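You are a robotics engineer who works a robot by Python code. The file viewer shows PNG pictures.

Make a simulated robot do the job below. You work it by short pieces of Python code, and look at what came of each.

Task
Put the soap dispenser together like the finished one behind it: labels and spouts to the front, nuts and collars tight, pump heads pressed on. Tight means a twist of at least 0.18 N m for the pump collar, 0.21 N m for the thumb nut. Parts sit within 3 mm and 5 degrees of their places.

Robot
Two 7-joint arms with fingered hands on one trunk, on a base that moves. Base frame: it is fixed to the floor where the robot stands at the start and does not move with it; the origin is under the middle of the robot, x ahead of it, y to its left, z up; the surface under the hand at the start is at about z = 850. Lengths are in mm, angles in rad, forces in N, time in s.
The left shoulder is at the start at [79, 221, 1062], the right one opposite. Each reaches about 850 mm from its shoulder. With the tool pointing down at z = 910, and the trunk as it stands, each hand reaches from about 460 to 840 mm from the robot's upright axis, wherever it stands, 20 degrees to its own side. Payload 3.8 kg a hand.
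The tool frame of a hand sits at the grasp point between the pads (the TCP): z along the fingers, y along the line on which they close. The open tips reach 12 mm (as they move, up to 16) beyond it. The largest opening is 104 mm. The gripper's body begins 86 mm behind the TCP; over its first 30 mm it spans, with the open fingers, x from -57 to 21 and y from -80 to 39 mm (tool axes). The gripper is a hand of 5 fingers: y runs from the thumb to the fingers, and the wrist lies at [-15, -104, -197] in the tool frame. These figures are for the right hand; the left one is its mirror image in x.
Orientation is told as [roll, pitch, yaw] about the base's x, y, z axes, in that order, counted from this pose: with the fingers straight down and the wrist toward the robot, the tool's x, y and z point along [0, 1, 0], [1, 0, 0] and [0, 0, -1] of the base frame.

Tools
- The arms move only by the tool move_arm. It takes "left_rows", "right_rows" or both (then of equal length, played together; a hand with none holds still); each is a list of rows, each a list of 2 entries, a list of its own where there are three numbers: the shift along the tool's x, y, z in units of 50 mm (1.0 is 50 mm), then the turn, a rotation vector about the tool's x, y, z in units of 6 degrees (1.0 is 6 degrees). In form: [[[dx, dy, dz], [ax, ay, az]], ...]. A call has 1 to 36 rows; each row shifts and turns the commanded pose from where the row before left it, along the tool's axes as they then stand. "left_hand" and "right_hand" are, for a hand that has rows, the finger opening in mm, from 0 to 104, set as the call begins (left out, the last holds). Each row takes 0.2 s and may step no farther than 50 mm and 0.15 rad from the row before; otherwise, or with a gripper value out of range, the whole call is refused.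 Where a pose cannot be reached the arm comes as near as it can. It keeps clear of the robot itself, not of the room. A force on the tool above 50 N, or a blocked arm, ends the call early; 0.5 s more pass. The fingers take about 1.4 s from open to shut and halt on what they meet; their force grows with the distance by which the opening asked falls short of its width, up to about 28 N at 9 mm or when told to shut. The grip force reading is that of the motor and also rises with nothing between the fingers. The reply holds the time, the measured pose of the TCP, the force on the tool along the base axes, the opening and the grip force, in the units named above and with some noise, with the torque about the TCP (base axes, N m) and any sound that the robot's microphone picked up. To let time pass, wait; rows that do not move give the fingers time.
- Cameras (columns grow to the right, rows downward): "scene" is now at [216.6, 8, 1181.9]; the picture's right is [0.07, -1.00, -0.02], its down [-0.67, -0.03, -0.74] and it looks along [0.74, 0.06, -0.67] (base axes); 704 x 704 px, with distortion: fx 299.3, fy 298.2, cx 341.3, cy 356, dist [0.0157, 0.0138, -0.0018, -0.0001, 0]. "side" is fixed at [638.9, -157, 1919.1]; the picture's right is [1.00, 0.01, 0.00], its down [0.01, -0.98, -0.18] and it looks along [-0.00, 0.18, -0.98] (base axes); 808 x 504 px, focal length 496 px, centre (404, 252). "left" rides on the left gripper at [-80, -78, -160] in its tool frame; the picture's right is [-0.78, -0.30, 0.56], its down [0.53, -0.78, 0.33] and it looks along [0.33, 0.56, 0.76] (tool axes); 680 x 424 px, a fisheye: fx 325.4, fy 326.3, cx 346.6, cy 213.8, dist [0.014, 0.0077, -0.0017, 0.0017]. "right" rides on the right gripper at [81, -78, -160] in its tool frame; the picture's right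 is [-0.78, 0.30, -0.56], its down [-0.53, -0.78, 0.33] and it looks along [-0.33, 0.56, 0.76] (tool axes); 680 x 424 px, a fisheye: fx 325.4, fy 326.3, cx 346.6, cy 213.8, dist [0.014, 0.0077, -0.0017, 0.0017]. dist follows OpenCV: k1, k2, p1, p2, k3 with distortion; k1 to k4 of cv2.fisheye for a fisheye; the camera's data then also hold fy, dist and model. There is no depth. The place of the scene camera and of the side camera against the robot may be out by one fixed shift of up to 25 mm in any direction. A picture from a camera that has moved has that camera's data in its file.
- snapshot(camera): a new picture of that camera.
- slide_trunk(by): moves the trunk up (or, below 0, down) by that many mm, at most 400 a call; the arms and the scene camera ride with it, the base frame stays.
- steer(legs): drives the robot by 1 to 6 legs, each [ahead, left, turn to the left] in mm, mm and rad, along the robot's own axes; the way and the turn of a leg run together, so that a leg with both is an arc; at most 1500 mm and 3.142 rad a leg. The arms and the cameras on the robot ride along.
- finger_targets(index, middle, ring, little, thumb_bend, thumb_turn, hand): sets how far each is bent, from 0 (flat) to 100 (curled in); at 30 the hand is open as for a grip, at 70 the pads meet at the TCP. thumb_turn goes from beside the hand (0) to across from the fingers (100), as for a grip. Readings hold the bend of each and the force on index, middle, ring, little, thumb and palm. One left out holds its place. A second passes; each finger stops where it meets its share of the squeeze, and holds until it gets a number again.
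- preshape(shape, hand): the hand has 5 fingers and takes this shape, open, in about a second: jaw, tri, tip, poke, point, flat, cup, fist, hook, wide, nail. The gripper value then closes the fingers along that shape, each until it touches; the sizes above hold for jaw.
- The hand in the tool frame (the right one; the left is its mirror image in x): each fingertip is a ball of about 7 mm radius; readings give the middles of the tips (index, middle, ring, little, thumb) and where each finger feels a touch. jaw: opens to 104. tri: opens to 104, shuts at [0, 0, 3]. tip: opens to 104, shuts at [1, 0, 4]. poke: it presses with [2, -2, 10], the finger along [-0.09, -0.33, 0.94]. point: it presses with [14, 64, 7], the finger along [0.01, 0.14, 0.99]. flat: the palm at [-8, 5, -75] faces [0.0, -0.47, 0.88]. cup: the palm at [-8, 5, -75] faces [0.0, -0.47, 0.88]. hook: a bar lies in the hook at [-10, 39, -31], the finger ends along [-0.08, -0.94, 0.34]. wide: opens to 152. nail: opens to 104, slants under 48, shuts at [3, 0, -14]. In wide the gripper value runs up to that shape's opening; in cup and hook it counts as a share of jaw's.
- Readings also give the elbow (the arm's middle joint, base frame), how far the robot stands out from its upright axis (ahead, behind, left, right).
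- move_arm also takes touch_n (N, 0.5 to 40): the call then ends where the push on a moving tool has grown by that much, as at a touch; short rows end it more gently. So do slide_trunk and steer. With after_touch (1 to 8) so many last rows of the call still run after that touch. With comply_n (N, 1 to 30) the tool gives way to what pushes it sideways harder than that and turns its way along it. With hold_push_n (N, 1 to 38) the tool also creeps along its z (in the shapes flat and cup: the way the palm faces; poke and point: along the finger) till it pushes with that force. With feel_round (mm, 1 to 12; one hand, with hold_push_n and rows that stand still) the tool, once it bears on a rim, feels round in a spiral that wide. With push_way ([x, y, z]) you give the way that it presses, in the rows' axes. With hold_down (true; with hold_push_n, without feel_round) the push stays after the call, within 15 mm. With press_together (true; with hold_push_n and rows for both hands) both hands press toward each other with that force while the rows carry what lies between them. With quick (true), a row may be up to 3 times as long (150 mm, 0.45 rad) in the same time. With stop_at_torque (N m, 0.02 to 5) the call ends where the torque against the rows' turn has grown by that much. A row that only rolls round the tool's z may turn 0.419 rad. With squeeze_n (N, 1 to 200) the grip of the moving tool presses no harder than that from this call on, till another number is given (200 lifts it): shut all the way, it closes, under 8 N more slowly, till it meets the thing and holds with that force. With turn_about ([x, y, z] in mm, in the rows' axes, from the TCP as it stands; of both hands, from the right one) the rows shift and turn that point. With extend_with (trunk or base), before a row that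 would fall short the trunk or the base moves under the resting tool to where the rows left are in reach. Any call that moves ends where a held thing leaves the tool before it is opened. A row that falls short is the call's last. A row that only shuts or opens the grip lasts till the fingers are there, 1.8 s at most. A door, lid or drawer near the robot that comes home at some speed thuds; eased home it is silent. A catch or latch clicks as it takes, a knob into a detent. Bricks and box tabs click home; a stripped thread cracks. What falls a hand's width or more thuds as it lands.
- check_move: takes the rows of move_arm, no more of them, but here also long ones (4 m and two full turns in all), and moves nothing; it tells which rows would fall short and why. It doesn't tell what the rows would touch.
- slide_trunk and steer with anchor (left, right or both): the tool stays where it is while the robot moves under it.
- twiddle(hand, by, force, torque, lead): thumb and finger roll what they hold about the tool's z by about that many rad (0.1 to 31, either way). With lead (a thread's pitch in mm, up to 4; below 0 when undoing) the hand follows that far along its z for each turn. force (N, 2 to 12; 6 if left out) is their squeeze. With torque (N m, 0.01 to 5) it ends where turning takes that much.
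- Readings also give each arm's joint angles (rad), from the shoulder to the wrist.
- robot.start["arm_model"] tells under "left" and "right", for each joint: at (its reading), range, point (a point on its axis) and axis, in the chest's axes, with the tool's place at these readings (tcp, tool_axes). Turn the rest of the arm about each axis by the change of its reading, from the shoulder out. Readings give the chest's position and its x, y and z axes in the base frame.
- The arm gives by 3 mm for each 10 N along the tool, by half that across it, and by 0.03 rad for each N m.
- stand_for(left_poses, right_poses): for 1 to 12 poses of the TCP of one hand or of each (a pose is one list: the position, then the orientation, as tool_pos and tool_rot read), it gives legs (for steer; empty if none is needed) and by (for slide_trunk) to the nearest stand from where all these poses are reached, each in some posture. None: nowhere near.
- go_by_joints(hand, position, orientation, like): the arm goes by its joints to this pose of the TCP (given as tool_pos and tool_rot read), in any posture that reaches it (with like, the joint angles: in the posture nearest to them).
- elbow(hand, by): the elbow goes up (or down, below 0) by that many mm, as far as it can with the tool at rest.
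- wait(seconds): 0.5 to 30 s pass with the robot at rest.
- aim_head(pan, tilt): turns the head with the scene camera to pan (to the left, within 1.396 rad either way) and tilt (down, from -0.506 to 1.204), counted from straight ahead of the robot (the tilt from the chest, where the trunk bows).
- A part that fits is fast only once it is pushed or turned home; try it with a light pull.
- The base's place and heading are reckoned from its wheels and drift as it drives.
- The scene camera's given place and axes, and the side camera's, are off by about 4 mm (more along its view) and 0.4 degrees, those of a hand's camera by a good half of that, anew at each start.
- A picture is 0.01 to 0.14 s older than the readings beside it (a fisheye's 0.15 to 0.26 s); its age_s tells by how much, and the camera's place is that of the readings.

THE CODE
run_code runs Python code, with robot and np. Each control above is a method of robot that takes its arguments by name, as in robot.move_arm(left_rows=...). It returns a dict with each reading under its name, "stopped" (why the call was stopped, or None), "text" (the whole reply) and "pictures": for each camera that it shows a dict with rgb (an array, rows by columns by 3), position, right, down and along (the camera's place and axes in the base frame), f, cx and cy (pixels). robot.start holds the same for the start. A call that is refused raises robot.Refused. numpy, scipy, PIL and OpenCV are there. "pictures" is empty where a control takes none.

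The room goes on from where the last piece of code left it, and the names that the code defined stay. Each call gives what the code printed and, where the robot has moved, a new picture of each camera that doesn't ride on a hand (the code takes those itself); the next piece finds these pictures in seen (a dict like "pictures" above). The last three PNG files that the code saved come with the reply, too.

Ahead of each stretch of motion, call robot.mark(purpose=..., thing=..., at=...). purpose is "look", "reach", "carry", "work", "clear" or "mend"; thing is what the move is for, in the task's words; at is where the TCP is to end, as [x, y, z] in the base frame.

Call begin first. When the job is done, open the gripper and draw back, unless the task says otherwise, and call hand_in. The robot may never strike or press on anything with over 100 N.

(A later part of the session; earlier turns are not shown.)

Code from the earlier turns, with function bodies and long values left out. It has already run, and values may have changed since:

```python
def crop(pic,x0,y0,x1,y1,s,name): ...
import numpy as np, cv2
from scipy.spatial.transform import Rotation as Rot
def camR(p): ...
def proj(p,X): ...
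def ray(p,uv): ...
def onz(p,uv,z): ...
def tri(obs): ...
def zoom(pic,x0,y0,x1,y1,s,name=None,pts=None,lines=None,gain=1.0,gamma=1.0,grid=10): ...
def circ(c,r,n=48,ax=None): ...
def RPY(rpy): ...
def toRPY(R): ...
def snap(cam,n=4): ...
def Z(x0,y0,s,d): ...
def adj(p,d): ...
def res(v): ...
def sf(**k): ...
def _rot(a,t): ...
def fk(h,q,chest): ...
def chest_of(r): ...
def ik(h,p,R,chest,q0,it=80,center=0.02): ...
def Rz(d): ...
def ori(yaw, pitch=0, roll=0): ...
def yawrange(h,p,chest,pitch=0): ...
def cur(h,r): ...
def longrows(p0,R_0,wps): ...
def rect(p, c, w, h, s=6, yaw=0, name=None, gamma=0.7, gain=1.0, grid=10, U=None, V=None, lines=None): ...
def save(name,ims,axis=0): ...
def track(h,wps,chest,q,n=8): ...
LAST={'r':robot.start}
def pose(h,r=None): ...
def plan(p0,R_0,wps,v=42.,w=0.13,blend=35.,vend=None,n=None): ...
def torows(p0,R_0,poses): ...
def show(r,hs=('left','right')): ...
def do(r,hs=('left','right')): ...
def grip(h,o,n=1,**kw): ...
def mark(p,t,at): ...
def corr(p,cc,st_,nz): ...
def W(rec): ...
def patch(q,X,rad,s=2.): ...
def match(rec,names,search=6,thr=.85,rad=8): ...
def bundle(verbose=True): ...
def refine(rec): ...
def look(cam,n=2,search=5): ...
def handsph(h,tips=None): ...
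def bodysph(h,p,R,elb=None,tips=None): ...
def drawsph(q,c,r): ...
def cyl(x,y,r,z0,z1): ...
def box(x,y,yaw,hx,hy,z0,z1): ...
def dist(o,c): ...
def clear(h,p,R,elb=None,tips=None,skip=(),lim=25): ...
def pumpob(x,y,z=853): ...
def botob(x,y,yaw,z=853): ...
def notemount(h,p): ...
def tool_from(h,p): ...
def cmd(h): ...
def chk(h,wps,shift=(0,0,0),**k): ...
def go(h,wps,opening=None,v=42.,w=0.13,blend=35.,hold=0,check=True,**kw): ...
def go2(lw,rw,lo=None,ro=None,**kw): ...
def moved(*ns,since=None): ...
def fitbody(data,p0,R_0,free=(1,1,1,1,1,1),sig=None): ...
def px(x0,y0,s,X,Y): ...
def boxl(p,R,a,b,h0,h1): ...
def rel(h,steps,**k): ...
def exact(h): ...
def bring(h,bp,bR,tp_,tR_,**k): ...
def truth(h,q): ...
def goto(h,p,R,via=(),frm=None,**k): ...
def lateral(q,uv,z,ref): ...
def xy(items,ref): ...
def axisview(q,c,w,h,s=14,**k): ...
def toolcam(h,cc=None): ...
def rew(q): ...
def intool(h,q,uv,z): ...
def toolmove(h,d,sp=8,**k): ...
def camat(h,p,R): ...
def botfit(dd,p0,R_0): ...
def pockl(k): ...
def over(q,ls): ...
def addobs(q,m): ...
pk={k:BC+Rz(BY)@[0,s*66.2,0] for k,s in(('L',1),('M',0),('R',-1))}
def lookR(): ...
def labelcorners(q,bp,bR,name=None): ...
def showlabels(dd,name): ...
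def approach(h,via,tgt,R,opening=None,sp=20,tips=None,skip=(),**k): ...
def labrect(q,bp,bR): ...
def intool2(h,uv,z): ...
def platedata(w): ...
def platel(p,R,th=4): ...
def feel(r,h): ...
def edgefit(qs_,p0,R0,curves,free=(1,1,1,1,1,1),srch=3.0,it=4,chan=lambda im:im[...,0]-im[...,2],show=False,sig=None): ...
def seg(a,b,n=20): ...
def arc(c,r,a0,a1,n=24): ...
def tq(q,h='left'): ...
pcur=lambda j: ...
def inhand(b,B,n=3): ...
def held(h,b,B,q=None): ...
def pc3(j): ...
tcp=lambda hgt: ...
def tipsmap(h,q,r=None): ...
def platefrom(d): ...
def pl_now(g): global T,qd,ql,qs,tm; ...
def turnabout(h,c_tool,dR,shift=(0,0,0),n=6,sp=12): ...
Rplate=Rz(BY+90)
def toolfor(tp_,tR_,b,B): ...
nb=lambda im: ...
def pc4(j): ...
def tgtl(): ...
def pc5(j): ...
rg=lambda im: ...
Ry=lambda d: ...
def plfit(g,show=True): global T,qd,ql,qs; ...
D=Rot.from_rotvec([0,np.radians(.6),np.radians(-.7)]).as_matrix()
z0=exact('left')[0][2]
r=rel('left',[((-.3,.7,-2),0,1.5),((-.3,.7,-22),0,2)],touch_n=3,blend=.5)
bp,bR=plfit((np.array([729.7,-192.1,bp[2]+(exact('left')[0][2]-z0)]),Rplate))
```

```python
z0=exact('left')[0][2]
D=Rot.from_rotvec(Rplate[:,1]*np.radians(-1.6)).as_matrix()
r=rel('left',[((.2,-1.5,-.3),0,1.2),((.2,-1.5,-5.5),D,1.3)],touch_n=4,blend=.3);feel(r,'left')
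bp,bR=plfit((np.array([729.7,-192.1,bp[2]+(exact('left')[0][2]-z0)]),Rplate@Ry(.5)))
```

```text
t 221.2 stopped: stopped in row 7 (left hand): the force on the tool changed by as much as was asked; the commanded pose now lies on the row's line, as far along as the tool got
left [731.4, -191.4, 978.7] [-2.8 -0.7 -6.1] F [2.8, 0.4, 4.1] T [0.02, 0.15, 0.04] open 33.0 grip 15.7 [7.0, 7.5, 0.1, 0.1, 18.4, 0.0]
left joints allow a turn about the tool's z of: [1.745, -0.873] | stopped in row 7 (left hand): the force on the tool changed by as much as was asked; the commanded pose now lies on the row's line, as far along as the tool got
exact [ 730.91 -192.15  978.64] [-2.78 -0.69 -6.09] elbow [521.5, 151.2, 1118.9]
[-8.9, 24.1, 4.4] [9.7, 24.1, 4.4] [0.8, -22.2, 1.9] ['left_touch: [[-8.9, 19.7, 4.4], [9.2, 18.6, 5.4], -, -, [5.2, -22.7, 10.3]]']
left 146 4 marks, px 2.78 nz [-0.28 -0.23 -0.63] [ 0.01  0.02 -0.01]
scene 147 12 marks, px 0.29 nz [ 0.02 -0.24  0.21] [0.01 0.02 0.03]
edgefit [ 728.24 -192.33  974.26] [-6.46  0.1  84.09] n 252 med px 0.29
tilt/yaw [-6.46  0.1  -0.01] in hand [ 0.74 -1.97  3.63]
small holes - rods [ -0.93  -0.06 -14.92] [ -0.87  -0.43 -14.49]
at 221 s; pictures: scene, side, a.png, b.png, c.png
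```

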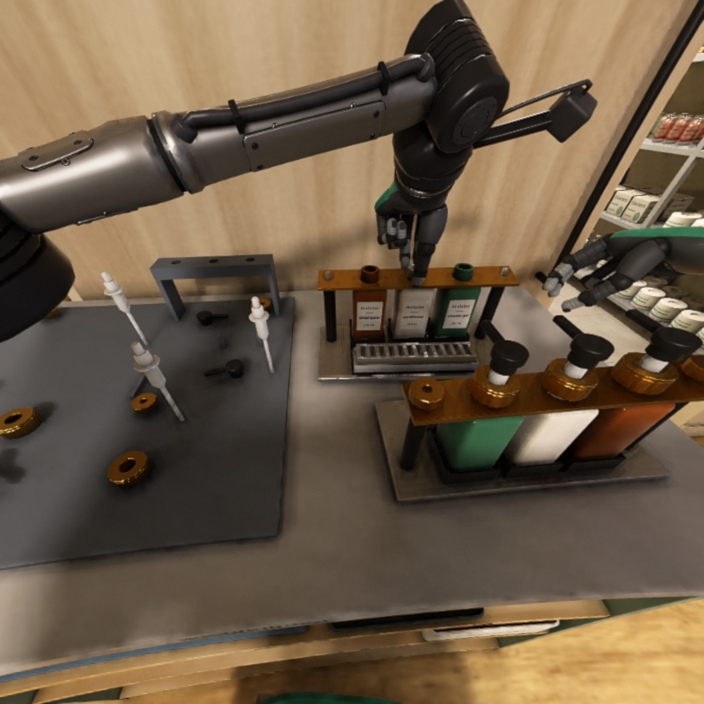

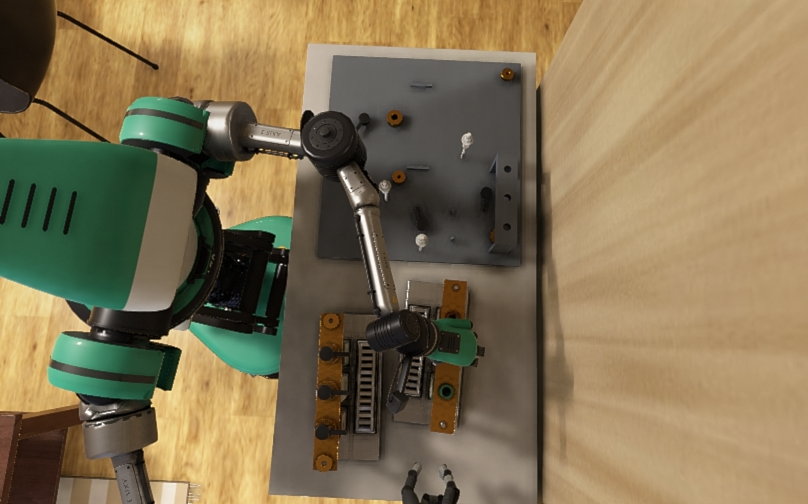

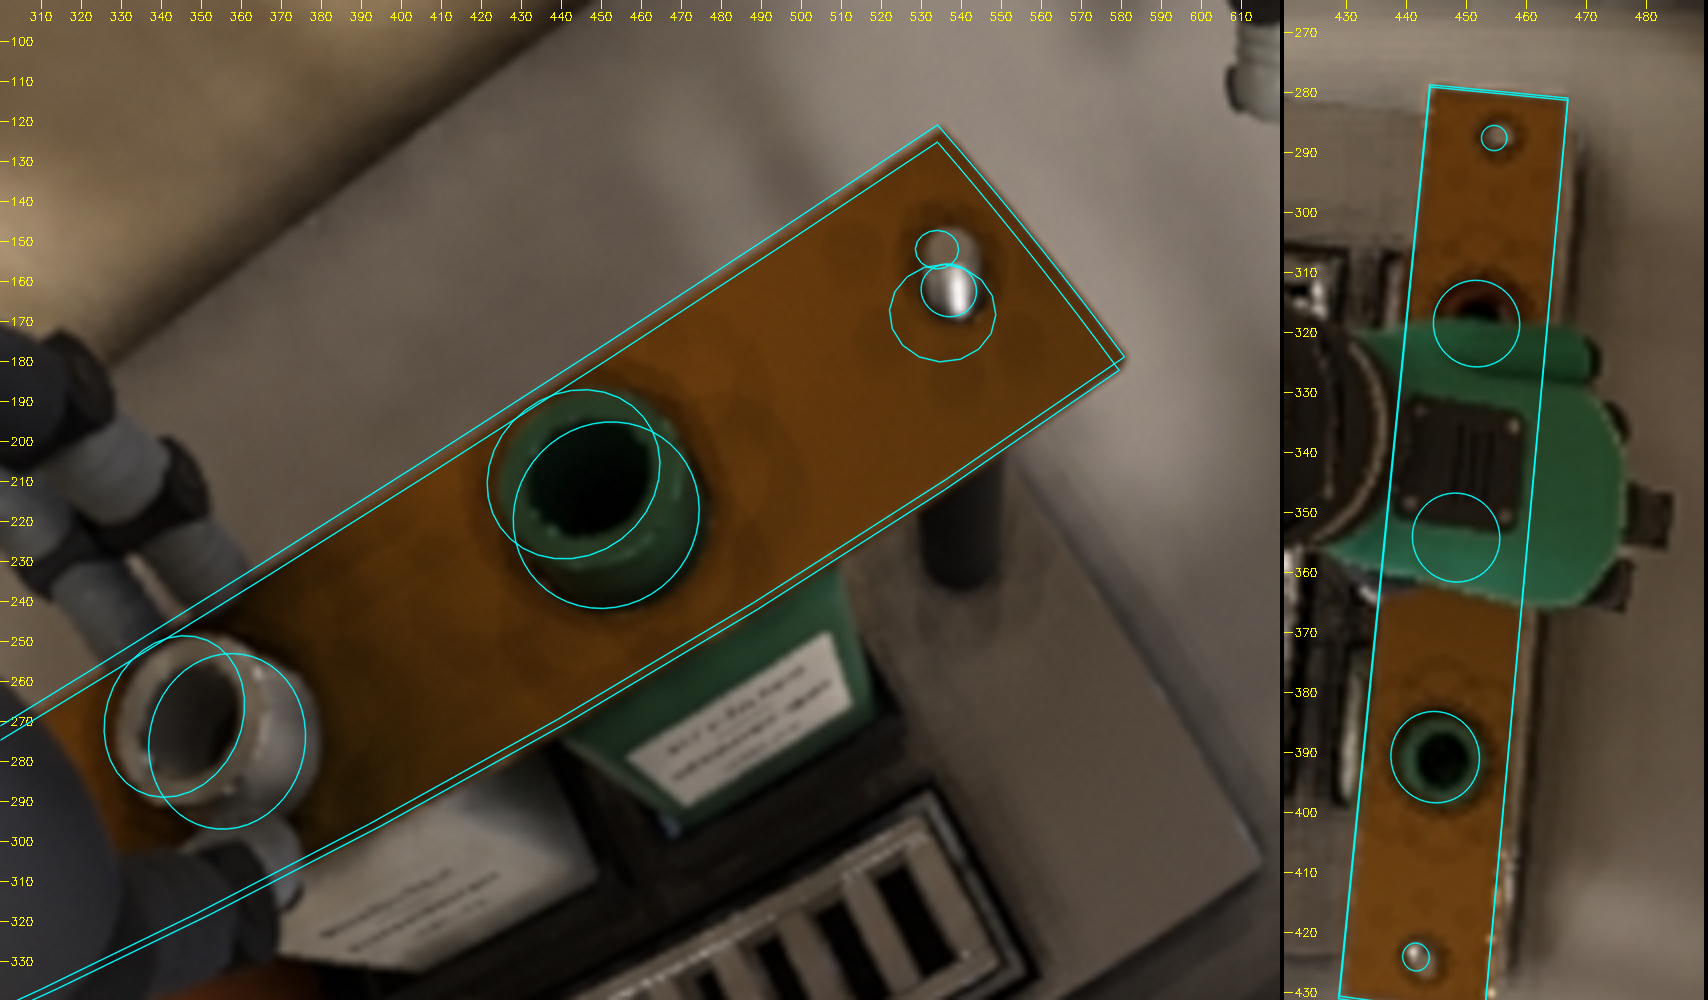

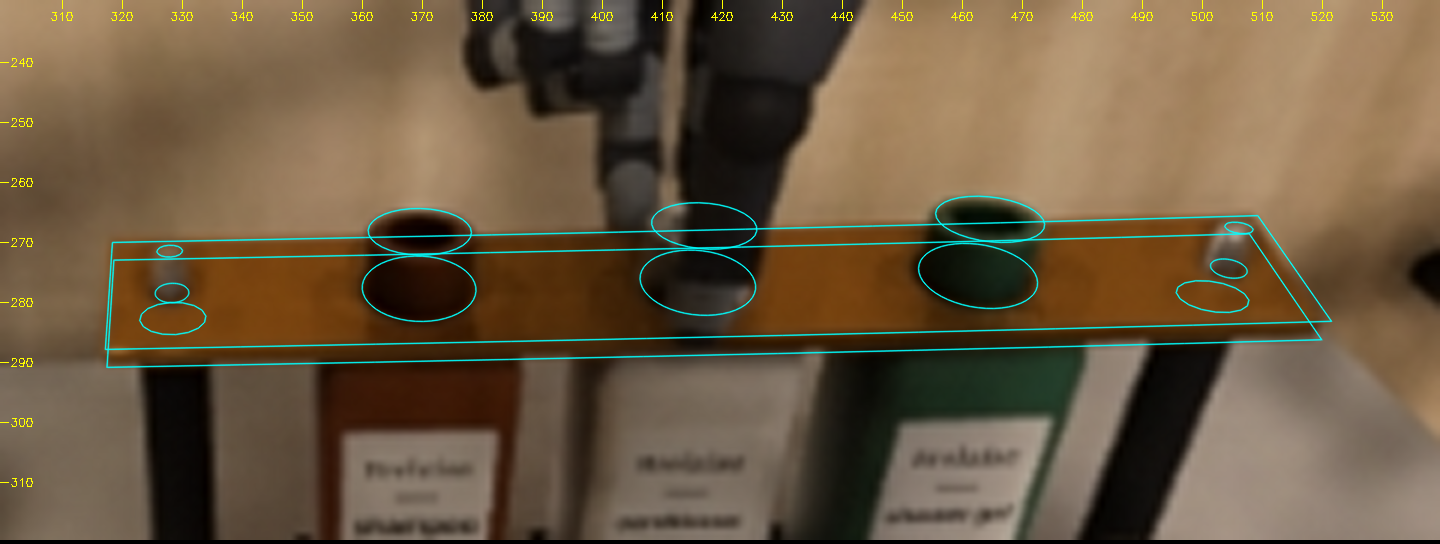

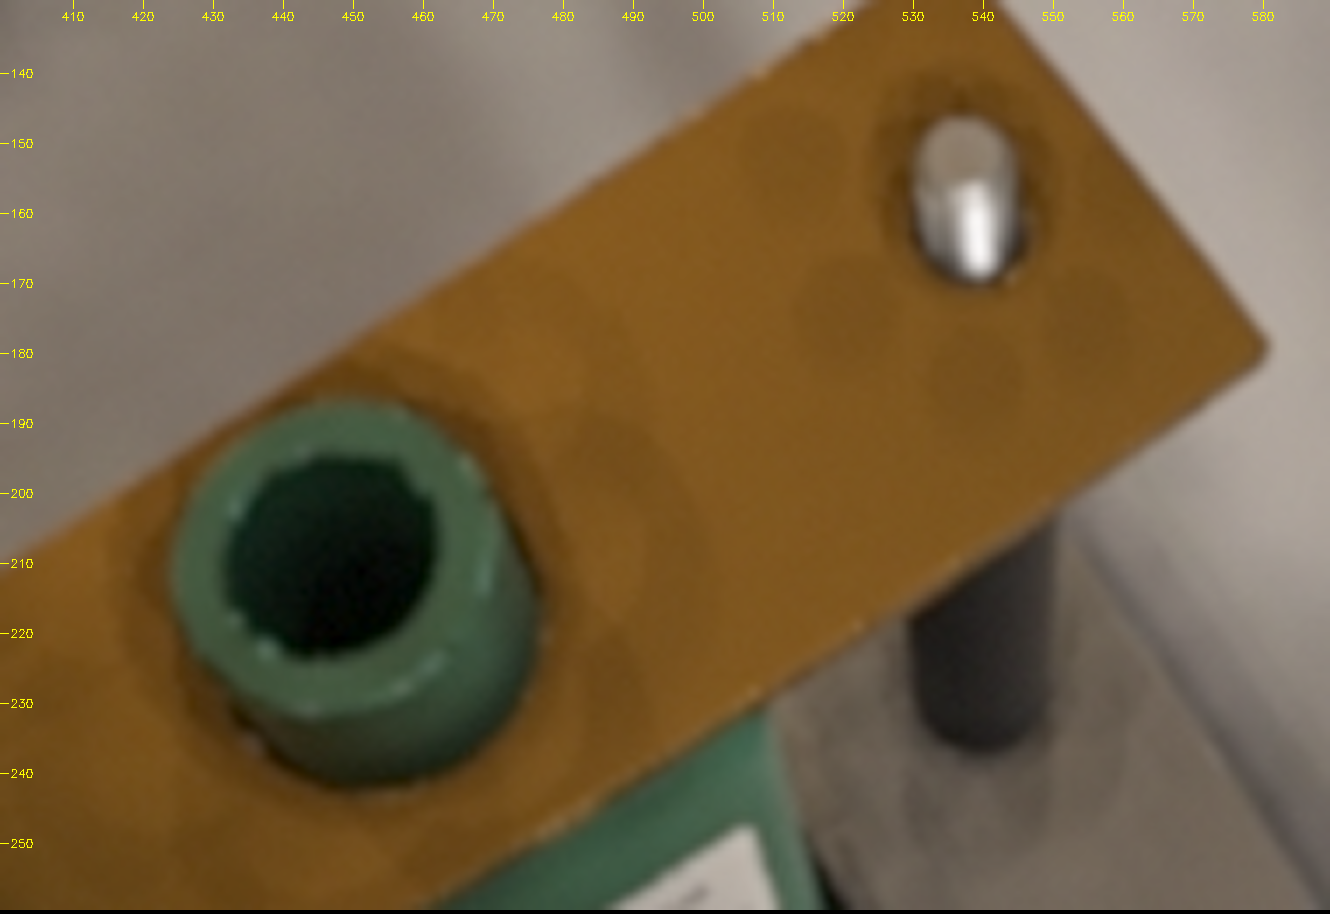

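```python
mark('clear','top plate',(730,-190,1035))
r=rel('left',[((0,0,1),0,1),((0,0,20),0,8)],opening=52,blend=.5)
P3=np.array([770.5,238.4]);R3=ori(-50)
mark('reach','pump',np.r_[P3,974])
r=approach('left',[((730,-185,1045),None,25),((760,190,1050),R3)],np.r_[P3,1012],R3,opening=28,sp=16,skip=('white',))
ql=look('left');qs=look('scene');qd=look('side');qr=lookR()
def pc6(j):
    if j==0: return [seg((138,-22,0),(-138,-22,0),50),seg((138,22,0),(-138,22,0),50),seg((138,22,-5),(-138,22,-5),50),seg((140,-20,0),(140,20,0),8),seg((-140,-20,0),(-140,20,0),8)][0:1]+[seg((138,22,-5),(-138,22,-5),50),seg((140,-20,0),(140,20,0),8),seg((-140,-20,0),(-140,20,0),8)]
    return [seg((138,-22,0),(-138,-22,0),40),seg((138,22,0),(-138,22,0),40),seg((140,-19,0),(140,19,0),8),seg((-140,-19,0),(-140,19,0),8)]
plp,plR=edgefit([qs,qd],[729.5,-192,972],Rplate,pc6,chan=rg,free=(1,1,1,0,1,1))
save('a.png',[zoom(qs,300,230,540,320,6,lines=over(qs,platel(plp,plR,5)))])
save('b.png',[zoom(qr,20,110,280,260,5)])
save('c.png',[zoom(ql,200,100,520,400,4)])
```

```text
t 224.5 stopped: None
left [729.9, -192.1, 993.6] [-2.2 -0.6 -6.6] F [0.6, 0.1, 0.5] T [-0.01, 0.01, 0.01] open 52.4 grip 0.0 [0.1, 0.1, 0.0, 0.1, 0.1, 0.0]
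left joints allow a turn about the tool's z of: [1.745, -0.873]
exact [ 729.87 -191.74  993.36] [-2.19 -0.64 -6.64] elbow [521.7, 151.0, 1126.3]
near {}
t 228.3 stopped: None
left [771.6, 239.1, 1012.7] [  0.3   0.6 -50.3] F [0.4, 0.5, -0.2] T [0.01, 0.0, 0.02] open 28.4 grip 0.0 [0.0, 0.0, 0.0, 0.1, 0.1, 0.0]
left joints allow a turn about the tool's z of: [1.047, -2.967]
exact [ 772.06  239.08 1013.35] [  0.24   0.53 -50.3 ] elbow [434.6, 421.5, 1075.1]
left 149 5 marks, px 0.62 nz [-0.34 -1.34 -0.42] [-0.1   0.07  0.01]
scene 150 14 marks, px 0.31 nz [-0.46 -0.07  0.33] [-0.    0.02 -0.03]
right shift px [-0.01  0.01] 5
edgefit [ 729.18 -192.37  972.16] [ 1.96  0.2  84.17] n 190 med px 0.24
at 228 s; pictures: scene, side, a.png, b.png, c.png
```

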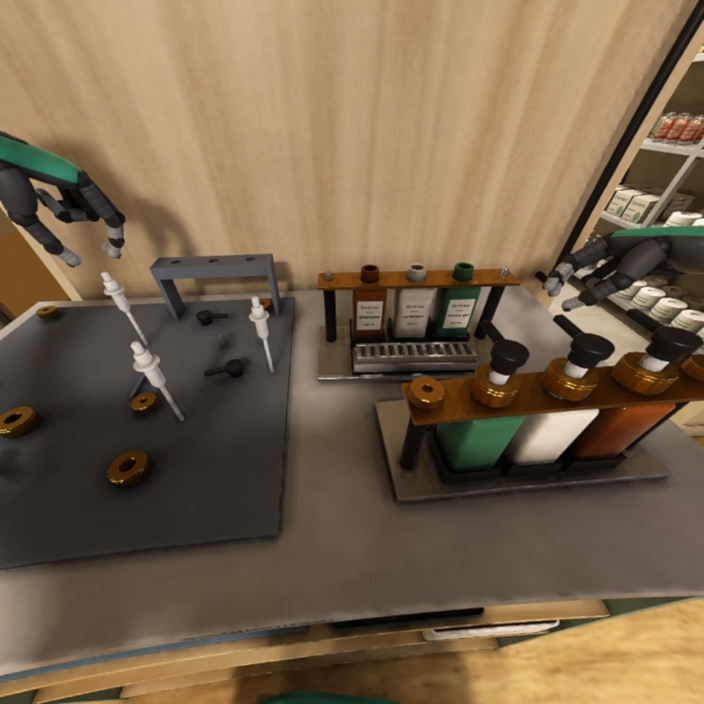

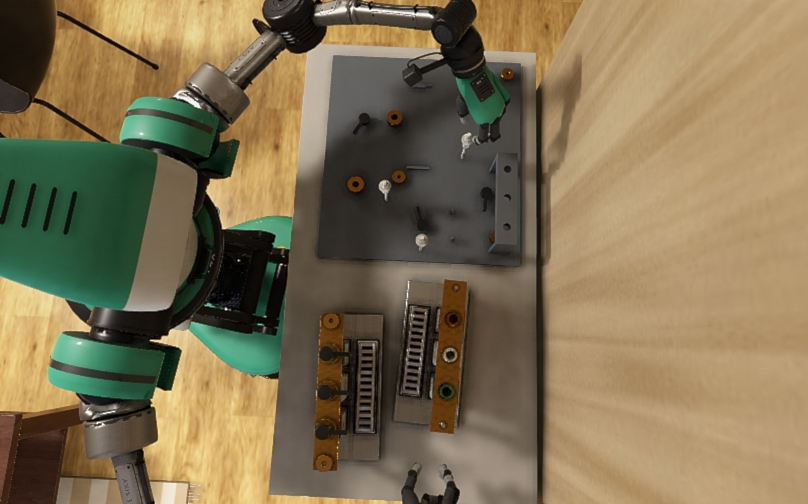

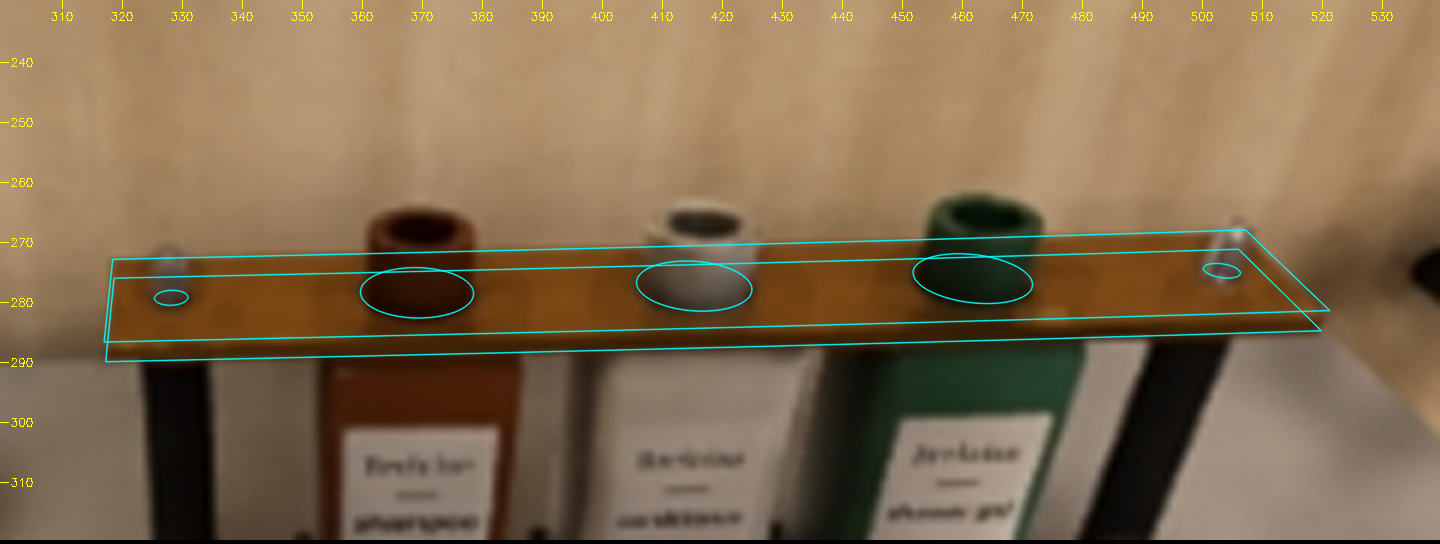

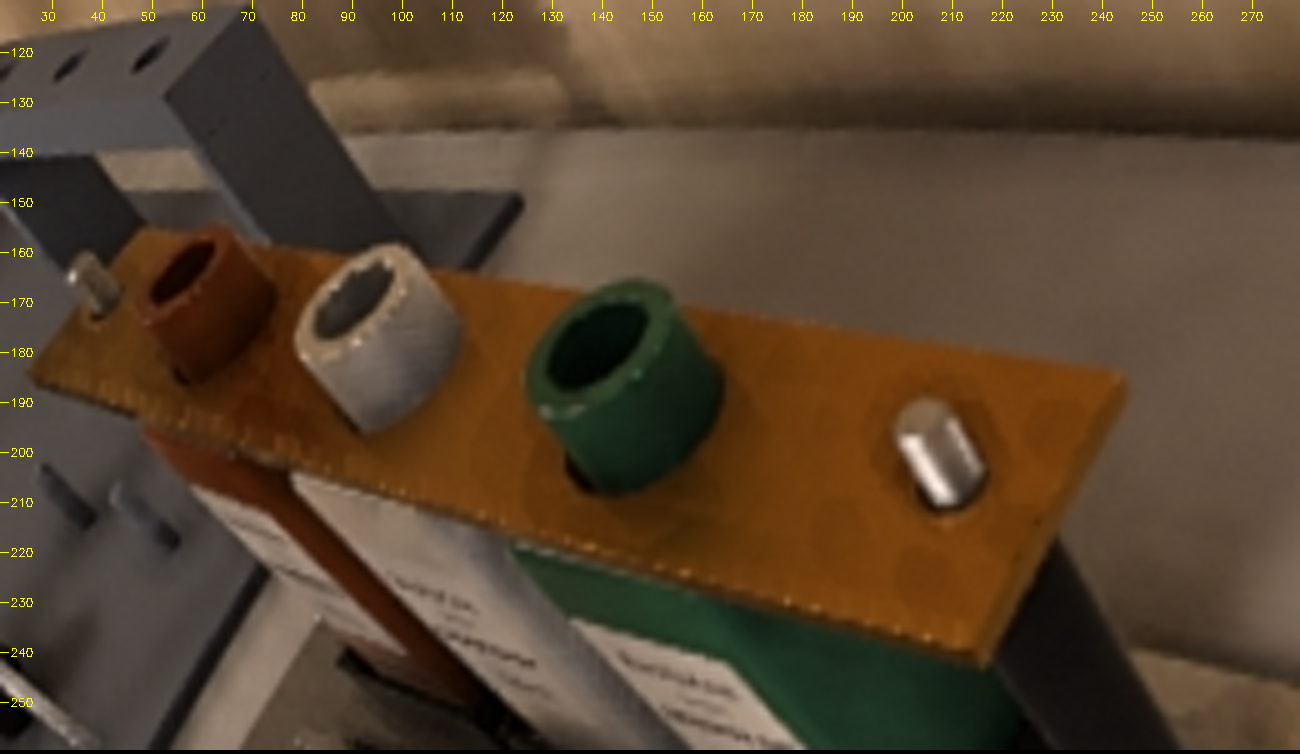

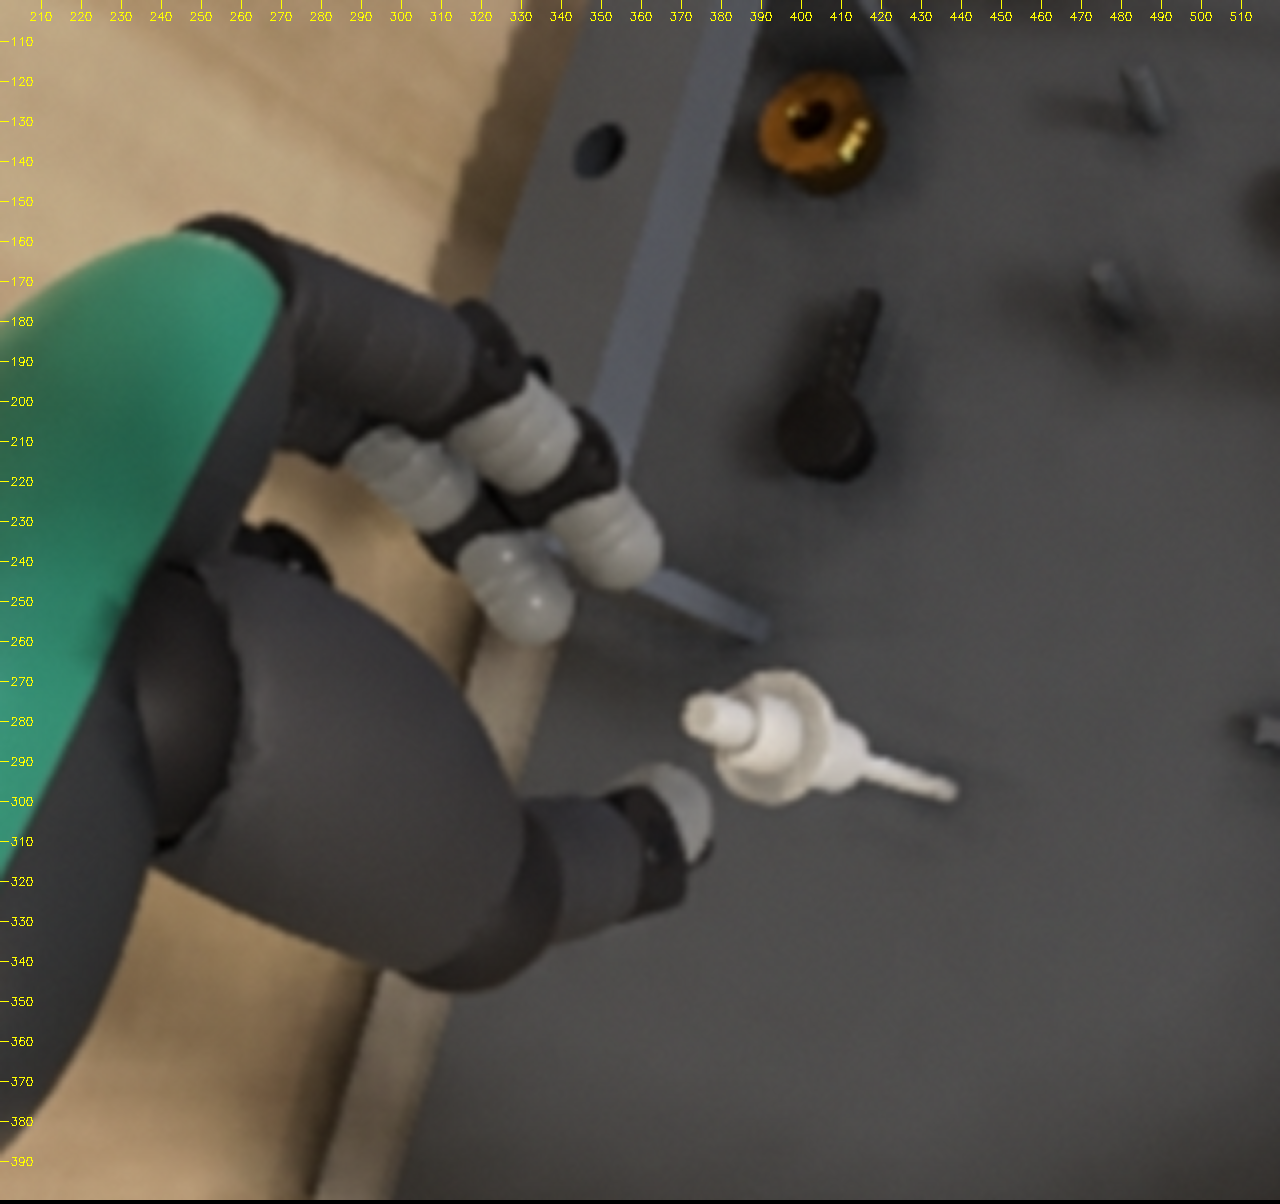

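```python
save('a.png',[axisview(ql,np.r_[P3,925],40,150,8,gamma=1.3),axisview(qs,np.r_[P3,925],40,150,8,gamma=1.3),axisview(qs,(604,137,925),40,150,8,gamma=1.3),axisview(qs,(678.8,27.2,925),40,150,8,gamma=1.3)],1)
```

```text
right = [-0.07 -1.    0.  ]
right = [ 0.56 -0.83  0.  ]
right = [ 0.58 -0.82  0.  ]
right = [ 0.21 -0.98  0.  ]
at 228 s; pictures: a.png
```

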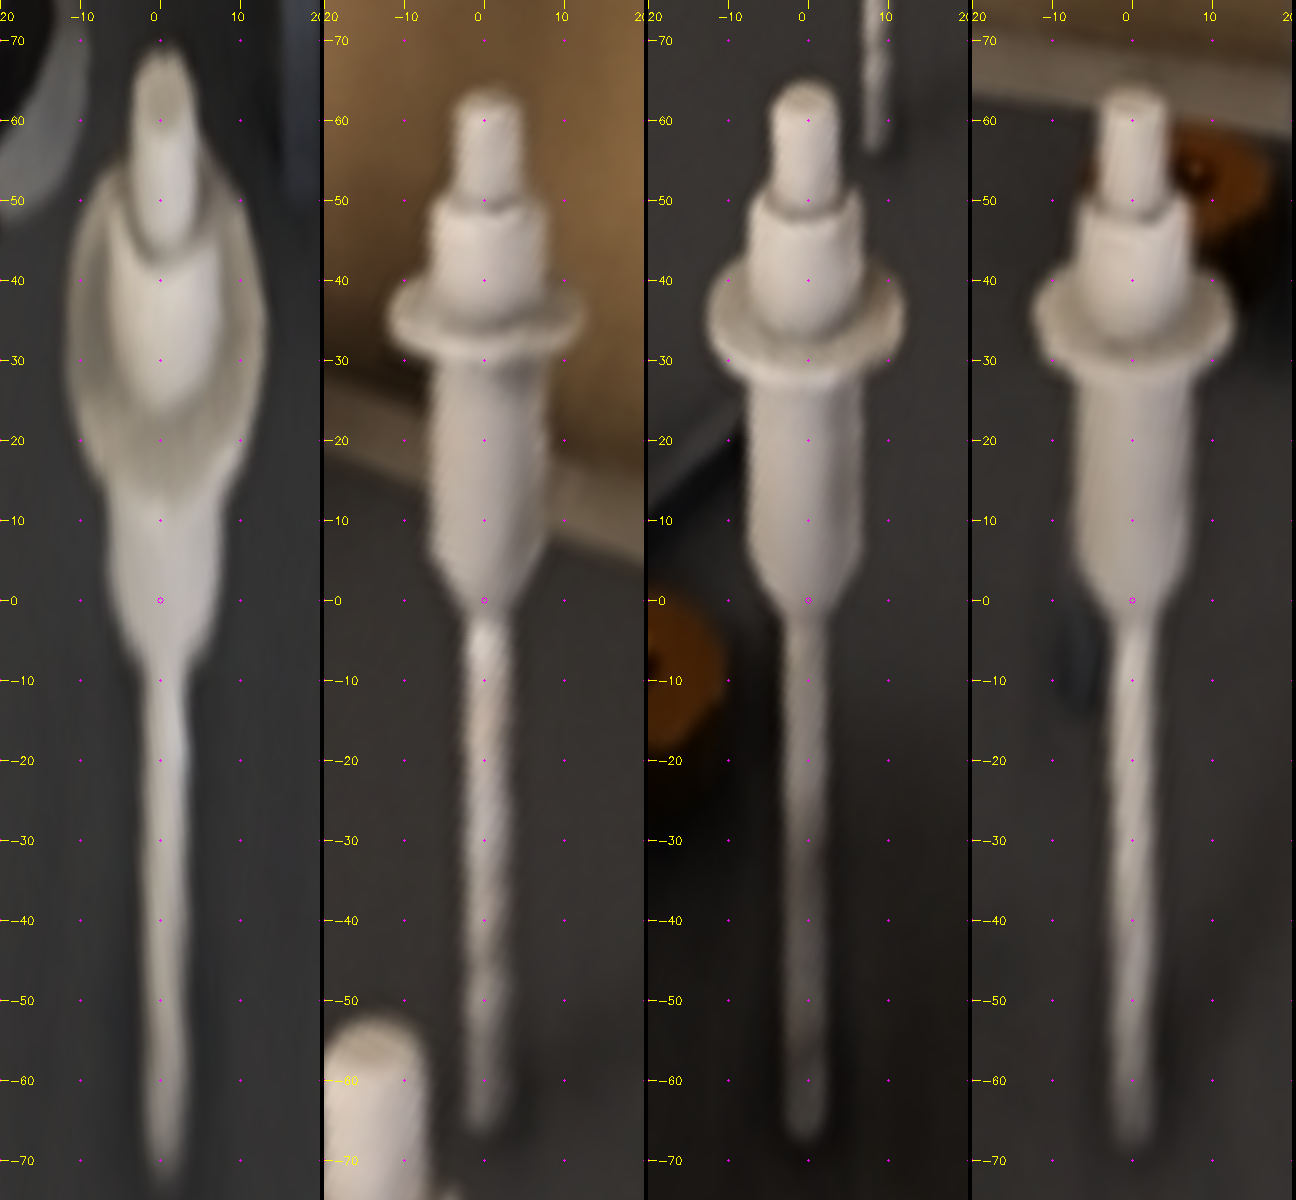

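```python
PUMP=[(2.5,-96,-37),(7,-26,-9),(7,6,14),(4,18,26)]
def silh(q,p,R,parts,n=.6):
    d=R.T@(np.array(p,float)-q['position']);U=np.cross(d,[0,0,1.]);U/=np.linalg.norm(U);o=[]
    for r_,a,b in parts:
        for s in(-1,1): o.append(seg(s*r_*U+[0,0,a],s*r_*U+[0,0,b],max(4,int((b-a)*n))))
    return o,U
def pumpl(q,p,R):
    L,U=silh(q,p,R,[(2.5,-100,-35),(7,-27,0),(7,2.5,15.5),(4,15.5,28)]);L=[l@R.T+p for l in L]
    return L+[circ(p+R@[0,0,z_],r_,32,R) for z_,r_ in((2.5,12),(28,4),(15.5,7),(-100,2.5))]
lum=lambda im:im[...,2]*1.6
def pumpfit(cams,p,R,free=(1,1,1,1,1,0),parts=None,srch=3):
    def cv(j):
        q=cams[j];L,U=silh(q,p,R,(parts or {}).get(j,PUMP));a=np.degrees(np.arctan2(U[1],U[0]))
        return L+[arc((0,0,1.2),12,a-35,a+35,8),arc((0,0,1.2),12,a+145,a+215,8),arc((0,0,28),4,a+30,a+150,6)]
    return edgefit(cams,p,R,cv,free=free,srch=srch,chan=lum,it=5)
def pumpshow(cams,p,R,name='a.png'):
    ims=[]
    for q in cams:
        L=over(q,pumpl(q,p,R));a=np.concatenate(L);lo=np.floor(a.min(0)-14).astype(int);hi=np.ceil(a.max(0)+14).astype(int);lo=np.maximum(lo,0)
        s=max(2,min(9,int(700/max(hi-lo))));im=np.array(zoom(q,lo[0],lo[1],hi[0],hi[1],s,lines=L));pad=np.zeros((760,im.shape[1],3),np.uint8);pad[:min(760,len(im))]=im[:760];ims.append(pad)
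    save(name,ims,1)
a,A=pumpfit([ql,qs],np.r_[P3,959],np.eye(3),parts={0:[(2.5,-96,-50),(7,-27,-19),(4,21,27)]});pumpshow([ql,qs],a,A)
T=truth('left',ql);print(T[0],np.degrees(toRPY(T[1])),LAST['r']['left_fingertips'])
```

```text
edgefit [770.39 237.77 958.57] [-0.06  0.48 -0.  ] n 217 med px 0.1
[ 771.99  237.45 1013.46] [  0.08   0.39 -50.3 ] [[-9.0, 20.7, 4.0], [8.5, 21.5, 3.1], [25.3, -7.9, -54.5], [35.4, -8.1, -62.1], [0.5, -21.9, 3.2]]
at 228 s; pictures: a.png
```

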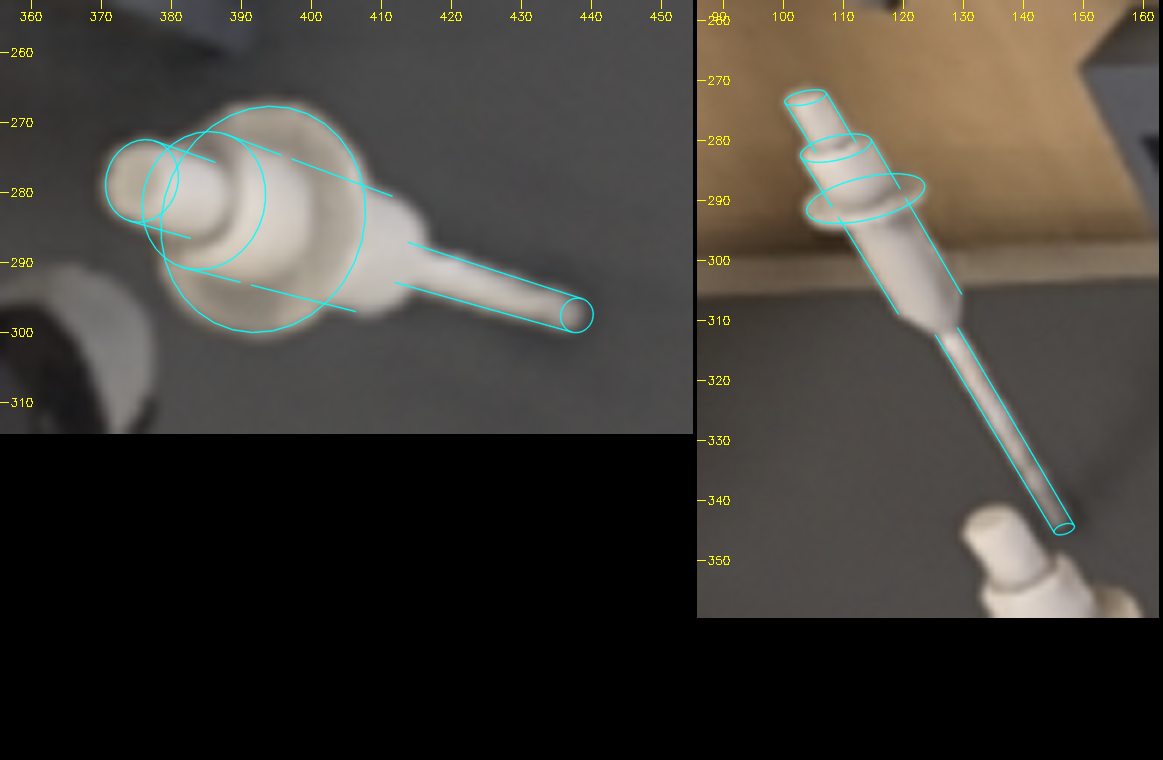

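```python
def moveT(h,T,tp_,tR_=None,steps=(),sp=8,**k):
    """move so that the TCP (now at map pose T) ends at tp_, with optional (shift from the end, speed) via points"""
    d=np.array(tp_,float)-T[0];D=np.eye(3) if tR_ is None else tR_@T[1].T
    return rel(h,[(d+np.array(s,float),D,v) for s,v in steps]+[(d,D,sp)],**k)
tp_=a+[0,0,15.8]-R3@[0,1.,0]
r=moveT('left',T,tp_,R3,steps=[((0,0,22),10)],sp=7,blend=4,opening=25)
ql=look('left');qs=look('scene');T=truth('left',ql)
a,A=pumpfit([ql,qs],a,np.eye(3),parts={0:[(2.5,-96,-50),(7,-27,-19)],1:PUMP[:2]},free=(1,1,1,0,0,0));pumpshow([ql,qs],a,A)
print('pump in tool',T[1].T@(a+[0,0,12]-T[0]));feel(r,'left')
```

```text
t 230.2 stopped: None
left [768.4, 239.9, 974.1] [  0.2   0.1 -50. ] F [0.2, 0.1, -0.2] T [0.03, 0.05, -0.02] open 24.4 grip 0.0 [0.1, 0.0, 0.1, 0.0, 0.1, 0.0]
left joints allow a turn about the tool's z of: [1.222, -3.142]
exact [768.7  239.62 974.32] [  0.16   0.12 -50.08] elbow [421.5, 435.1, 1063.7]
left 152 4 marks, px 0.52 nz [-0.16 -0.32 -0.16] [-0.02  0.03  0.1 ]
scene 153 14 marks, px 0.21 nz [-0.41 -0.17  0.2 ] [ 0.01  0.02 -0.02]
edgefit [769.91 237.48 958.67] [0. 0. 0.] n 183 med px 0.12
pump in tool [-0.2   2.04  3.65]
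[-8.4, 18.3, 3.5] [8.8, 20.0, 4.3] [0.6, -21.3, 3.1] []
at 230 s; pictures: scene, side, a.png
```

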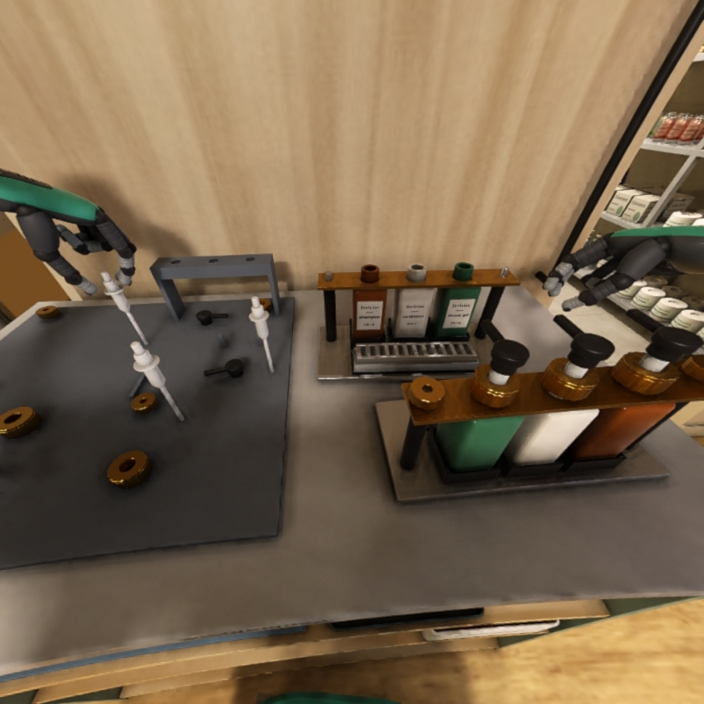

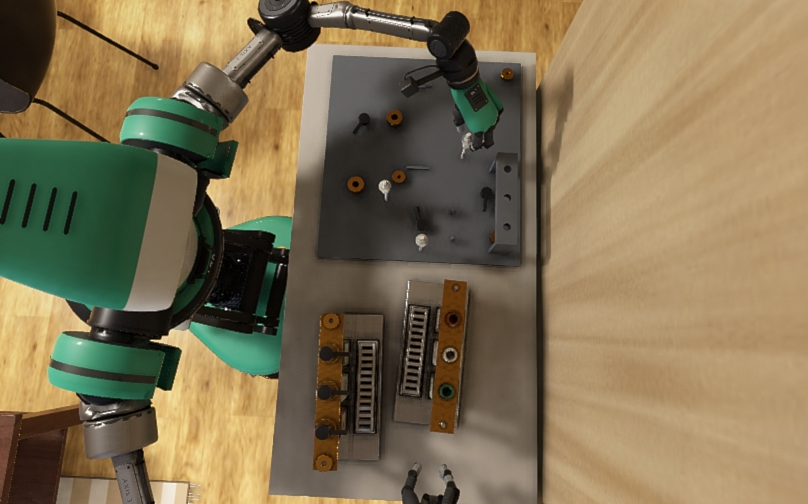

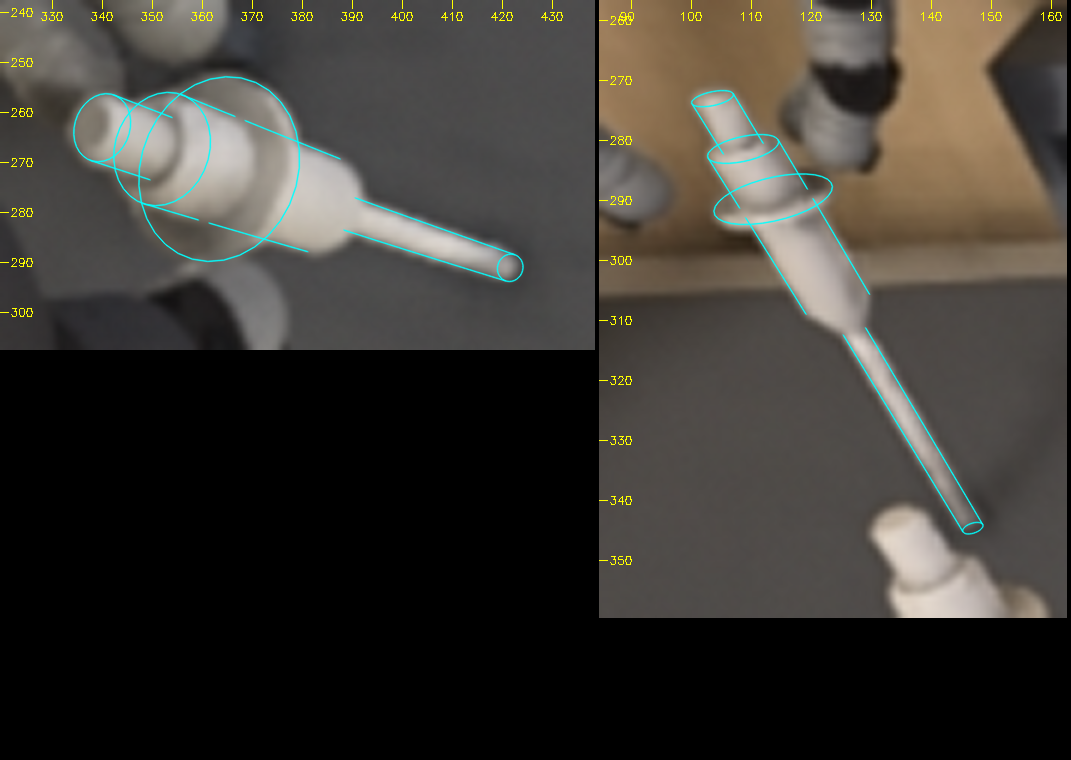

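```python
r=grip('left',0,squeeze_n=7);feel(r,'left')
mark('carry','pump',np.r_[pk['M'][:2],1004])
r=rel('left',[((0,0,12),0,6),((0,0,40),0,14)],blend=3);feel(r,'left')
ql=look('left');qs=look('scene');T=truth('left',ql)
a,A=pumpfit([ql,qs],T[0]+T[1]@[0,1,15.8],np.eye(3),parts={0:[(2.5,-96,-50),(7,-27,-19)],1:PUMP[:2]},srch=6);pumpshow([ql,qs],a,A)
print('pump in tool',T[1].T@(a-T[0]),T[1].T@A[:,2])
```

```text
t 231.7 stopped: None
left [768.5, 239.8, 974.2] [  0.2   0.1 -50. ] F [-0.5, -0.6, 0.1] T [0.02, 0.02, 0.0] open 6.6 grip 7.2 [3.5, 2.7, 0.0, 0.0, 6.2, 0.0]
left joints allow a turn about the tool's z of: [1.222, -3.142]
[-8.5, 12.6, 5.0] [8.8, 7.3, 4.5] [-1.0, -10.9, 3.4] ['left_touch: [[-5.9, 7.7, 4.1], [3.9, 3.7, 3.8], -, -, [-2.0, -4.5, 3.5]]']
t 233.3 stopped: None
left [769.9, 239.2, 1013.3] [  0.2   0.2 -50. ] F [-0.1, -0.1, -0.3] T [0.02, -0.02, 0.04] open 4.9 grip 6.8 [4.4, 2.6, 0.1, 0.0, 5.8, 0.1]
left joints allow a turn about the tool's z of: [1.047, -2.967]
exact [ 769.93  238.83 1013.6 ] [  0.2    0.23 -50.07] elbow [432.7, 426.6, 1073.9]
[-9.2, 12.0, 3.8] [9.4, 6.4, 4.3] [-0.6, -9.6, 3.2] ['left_touch: [[-5.8, 8.6, 3.9], [3.9, 4.8, 3.8], -, -, [-2.6, -5.2, 2.8]]']
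left 154 5 marks, px 0.70 nz [ 0.6  -0.62 -2.2 ] [-0.05  0.08  0.08]
scene 155 14 marks, px 0.25 nz [-0.49 -0.05  0.21] [-0.01  0.02 -0.03]
edgefit [769.27 235.93 997.48] [3.04 0.88 0.03] n 178 med px 0.09
pump in tool [-2.12  0.83 14.08] [-0.02  0.05 -1.  ]
at 233 s; pictures: scene, side, a.png
```

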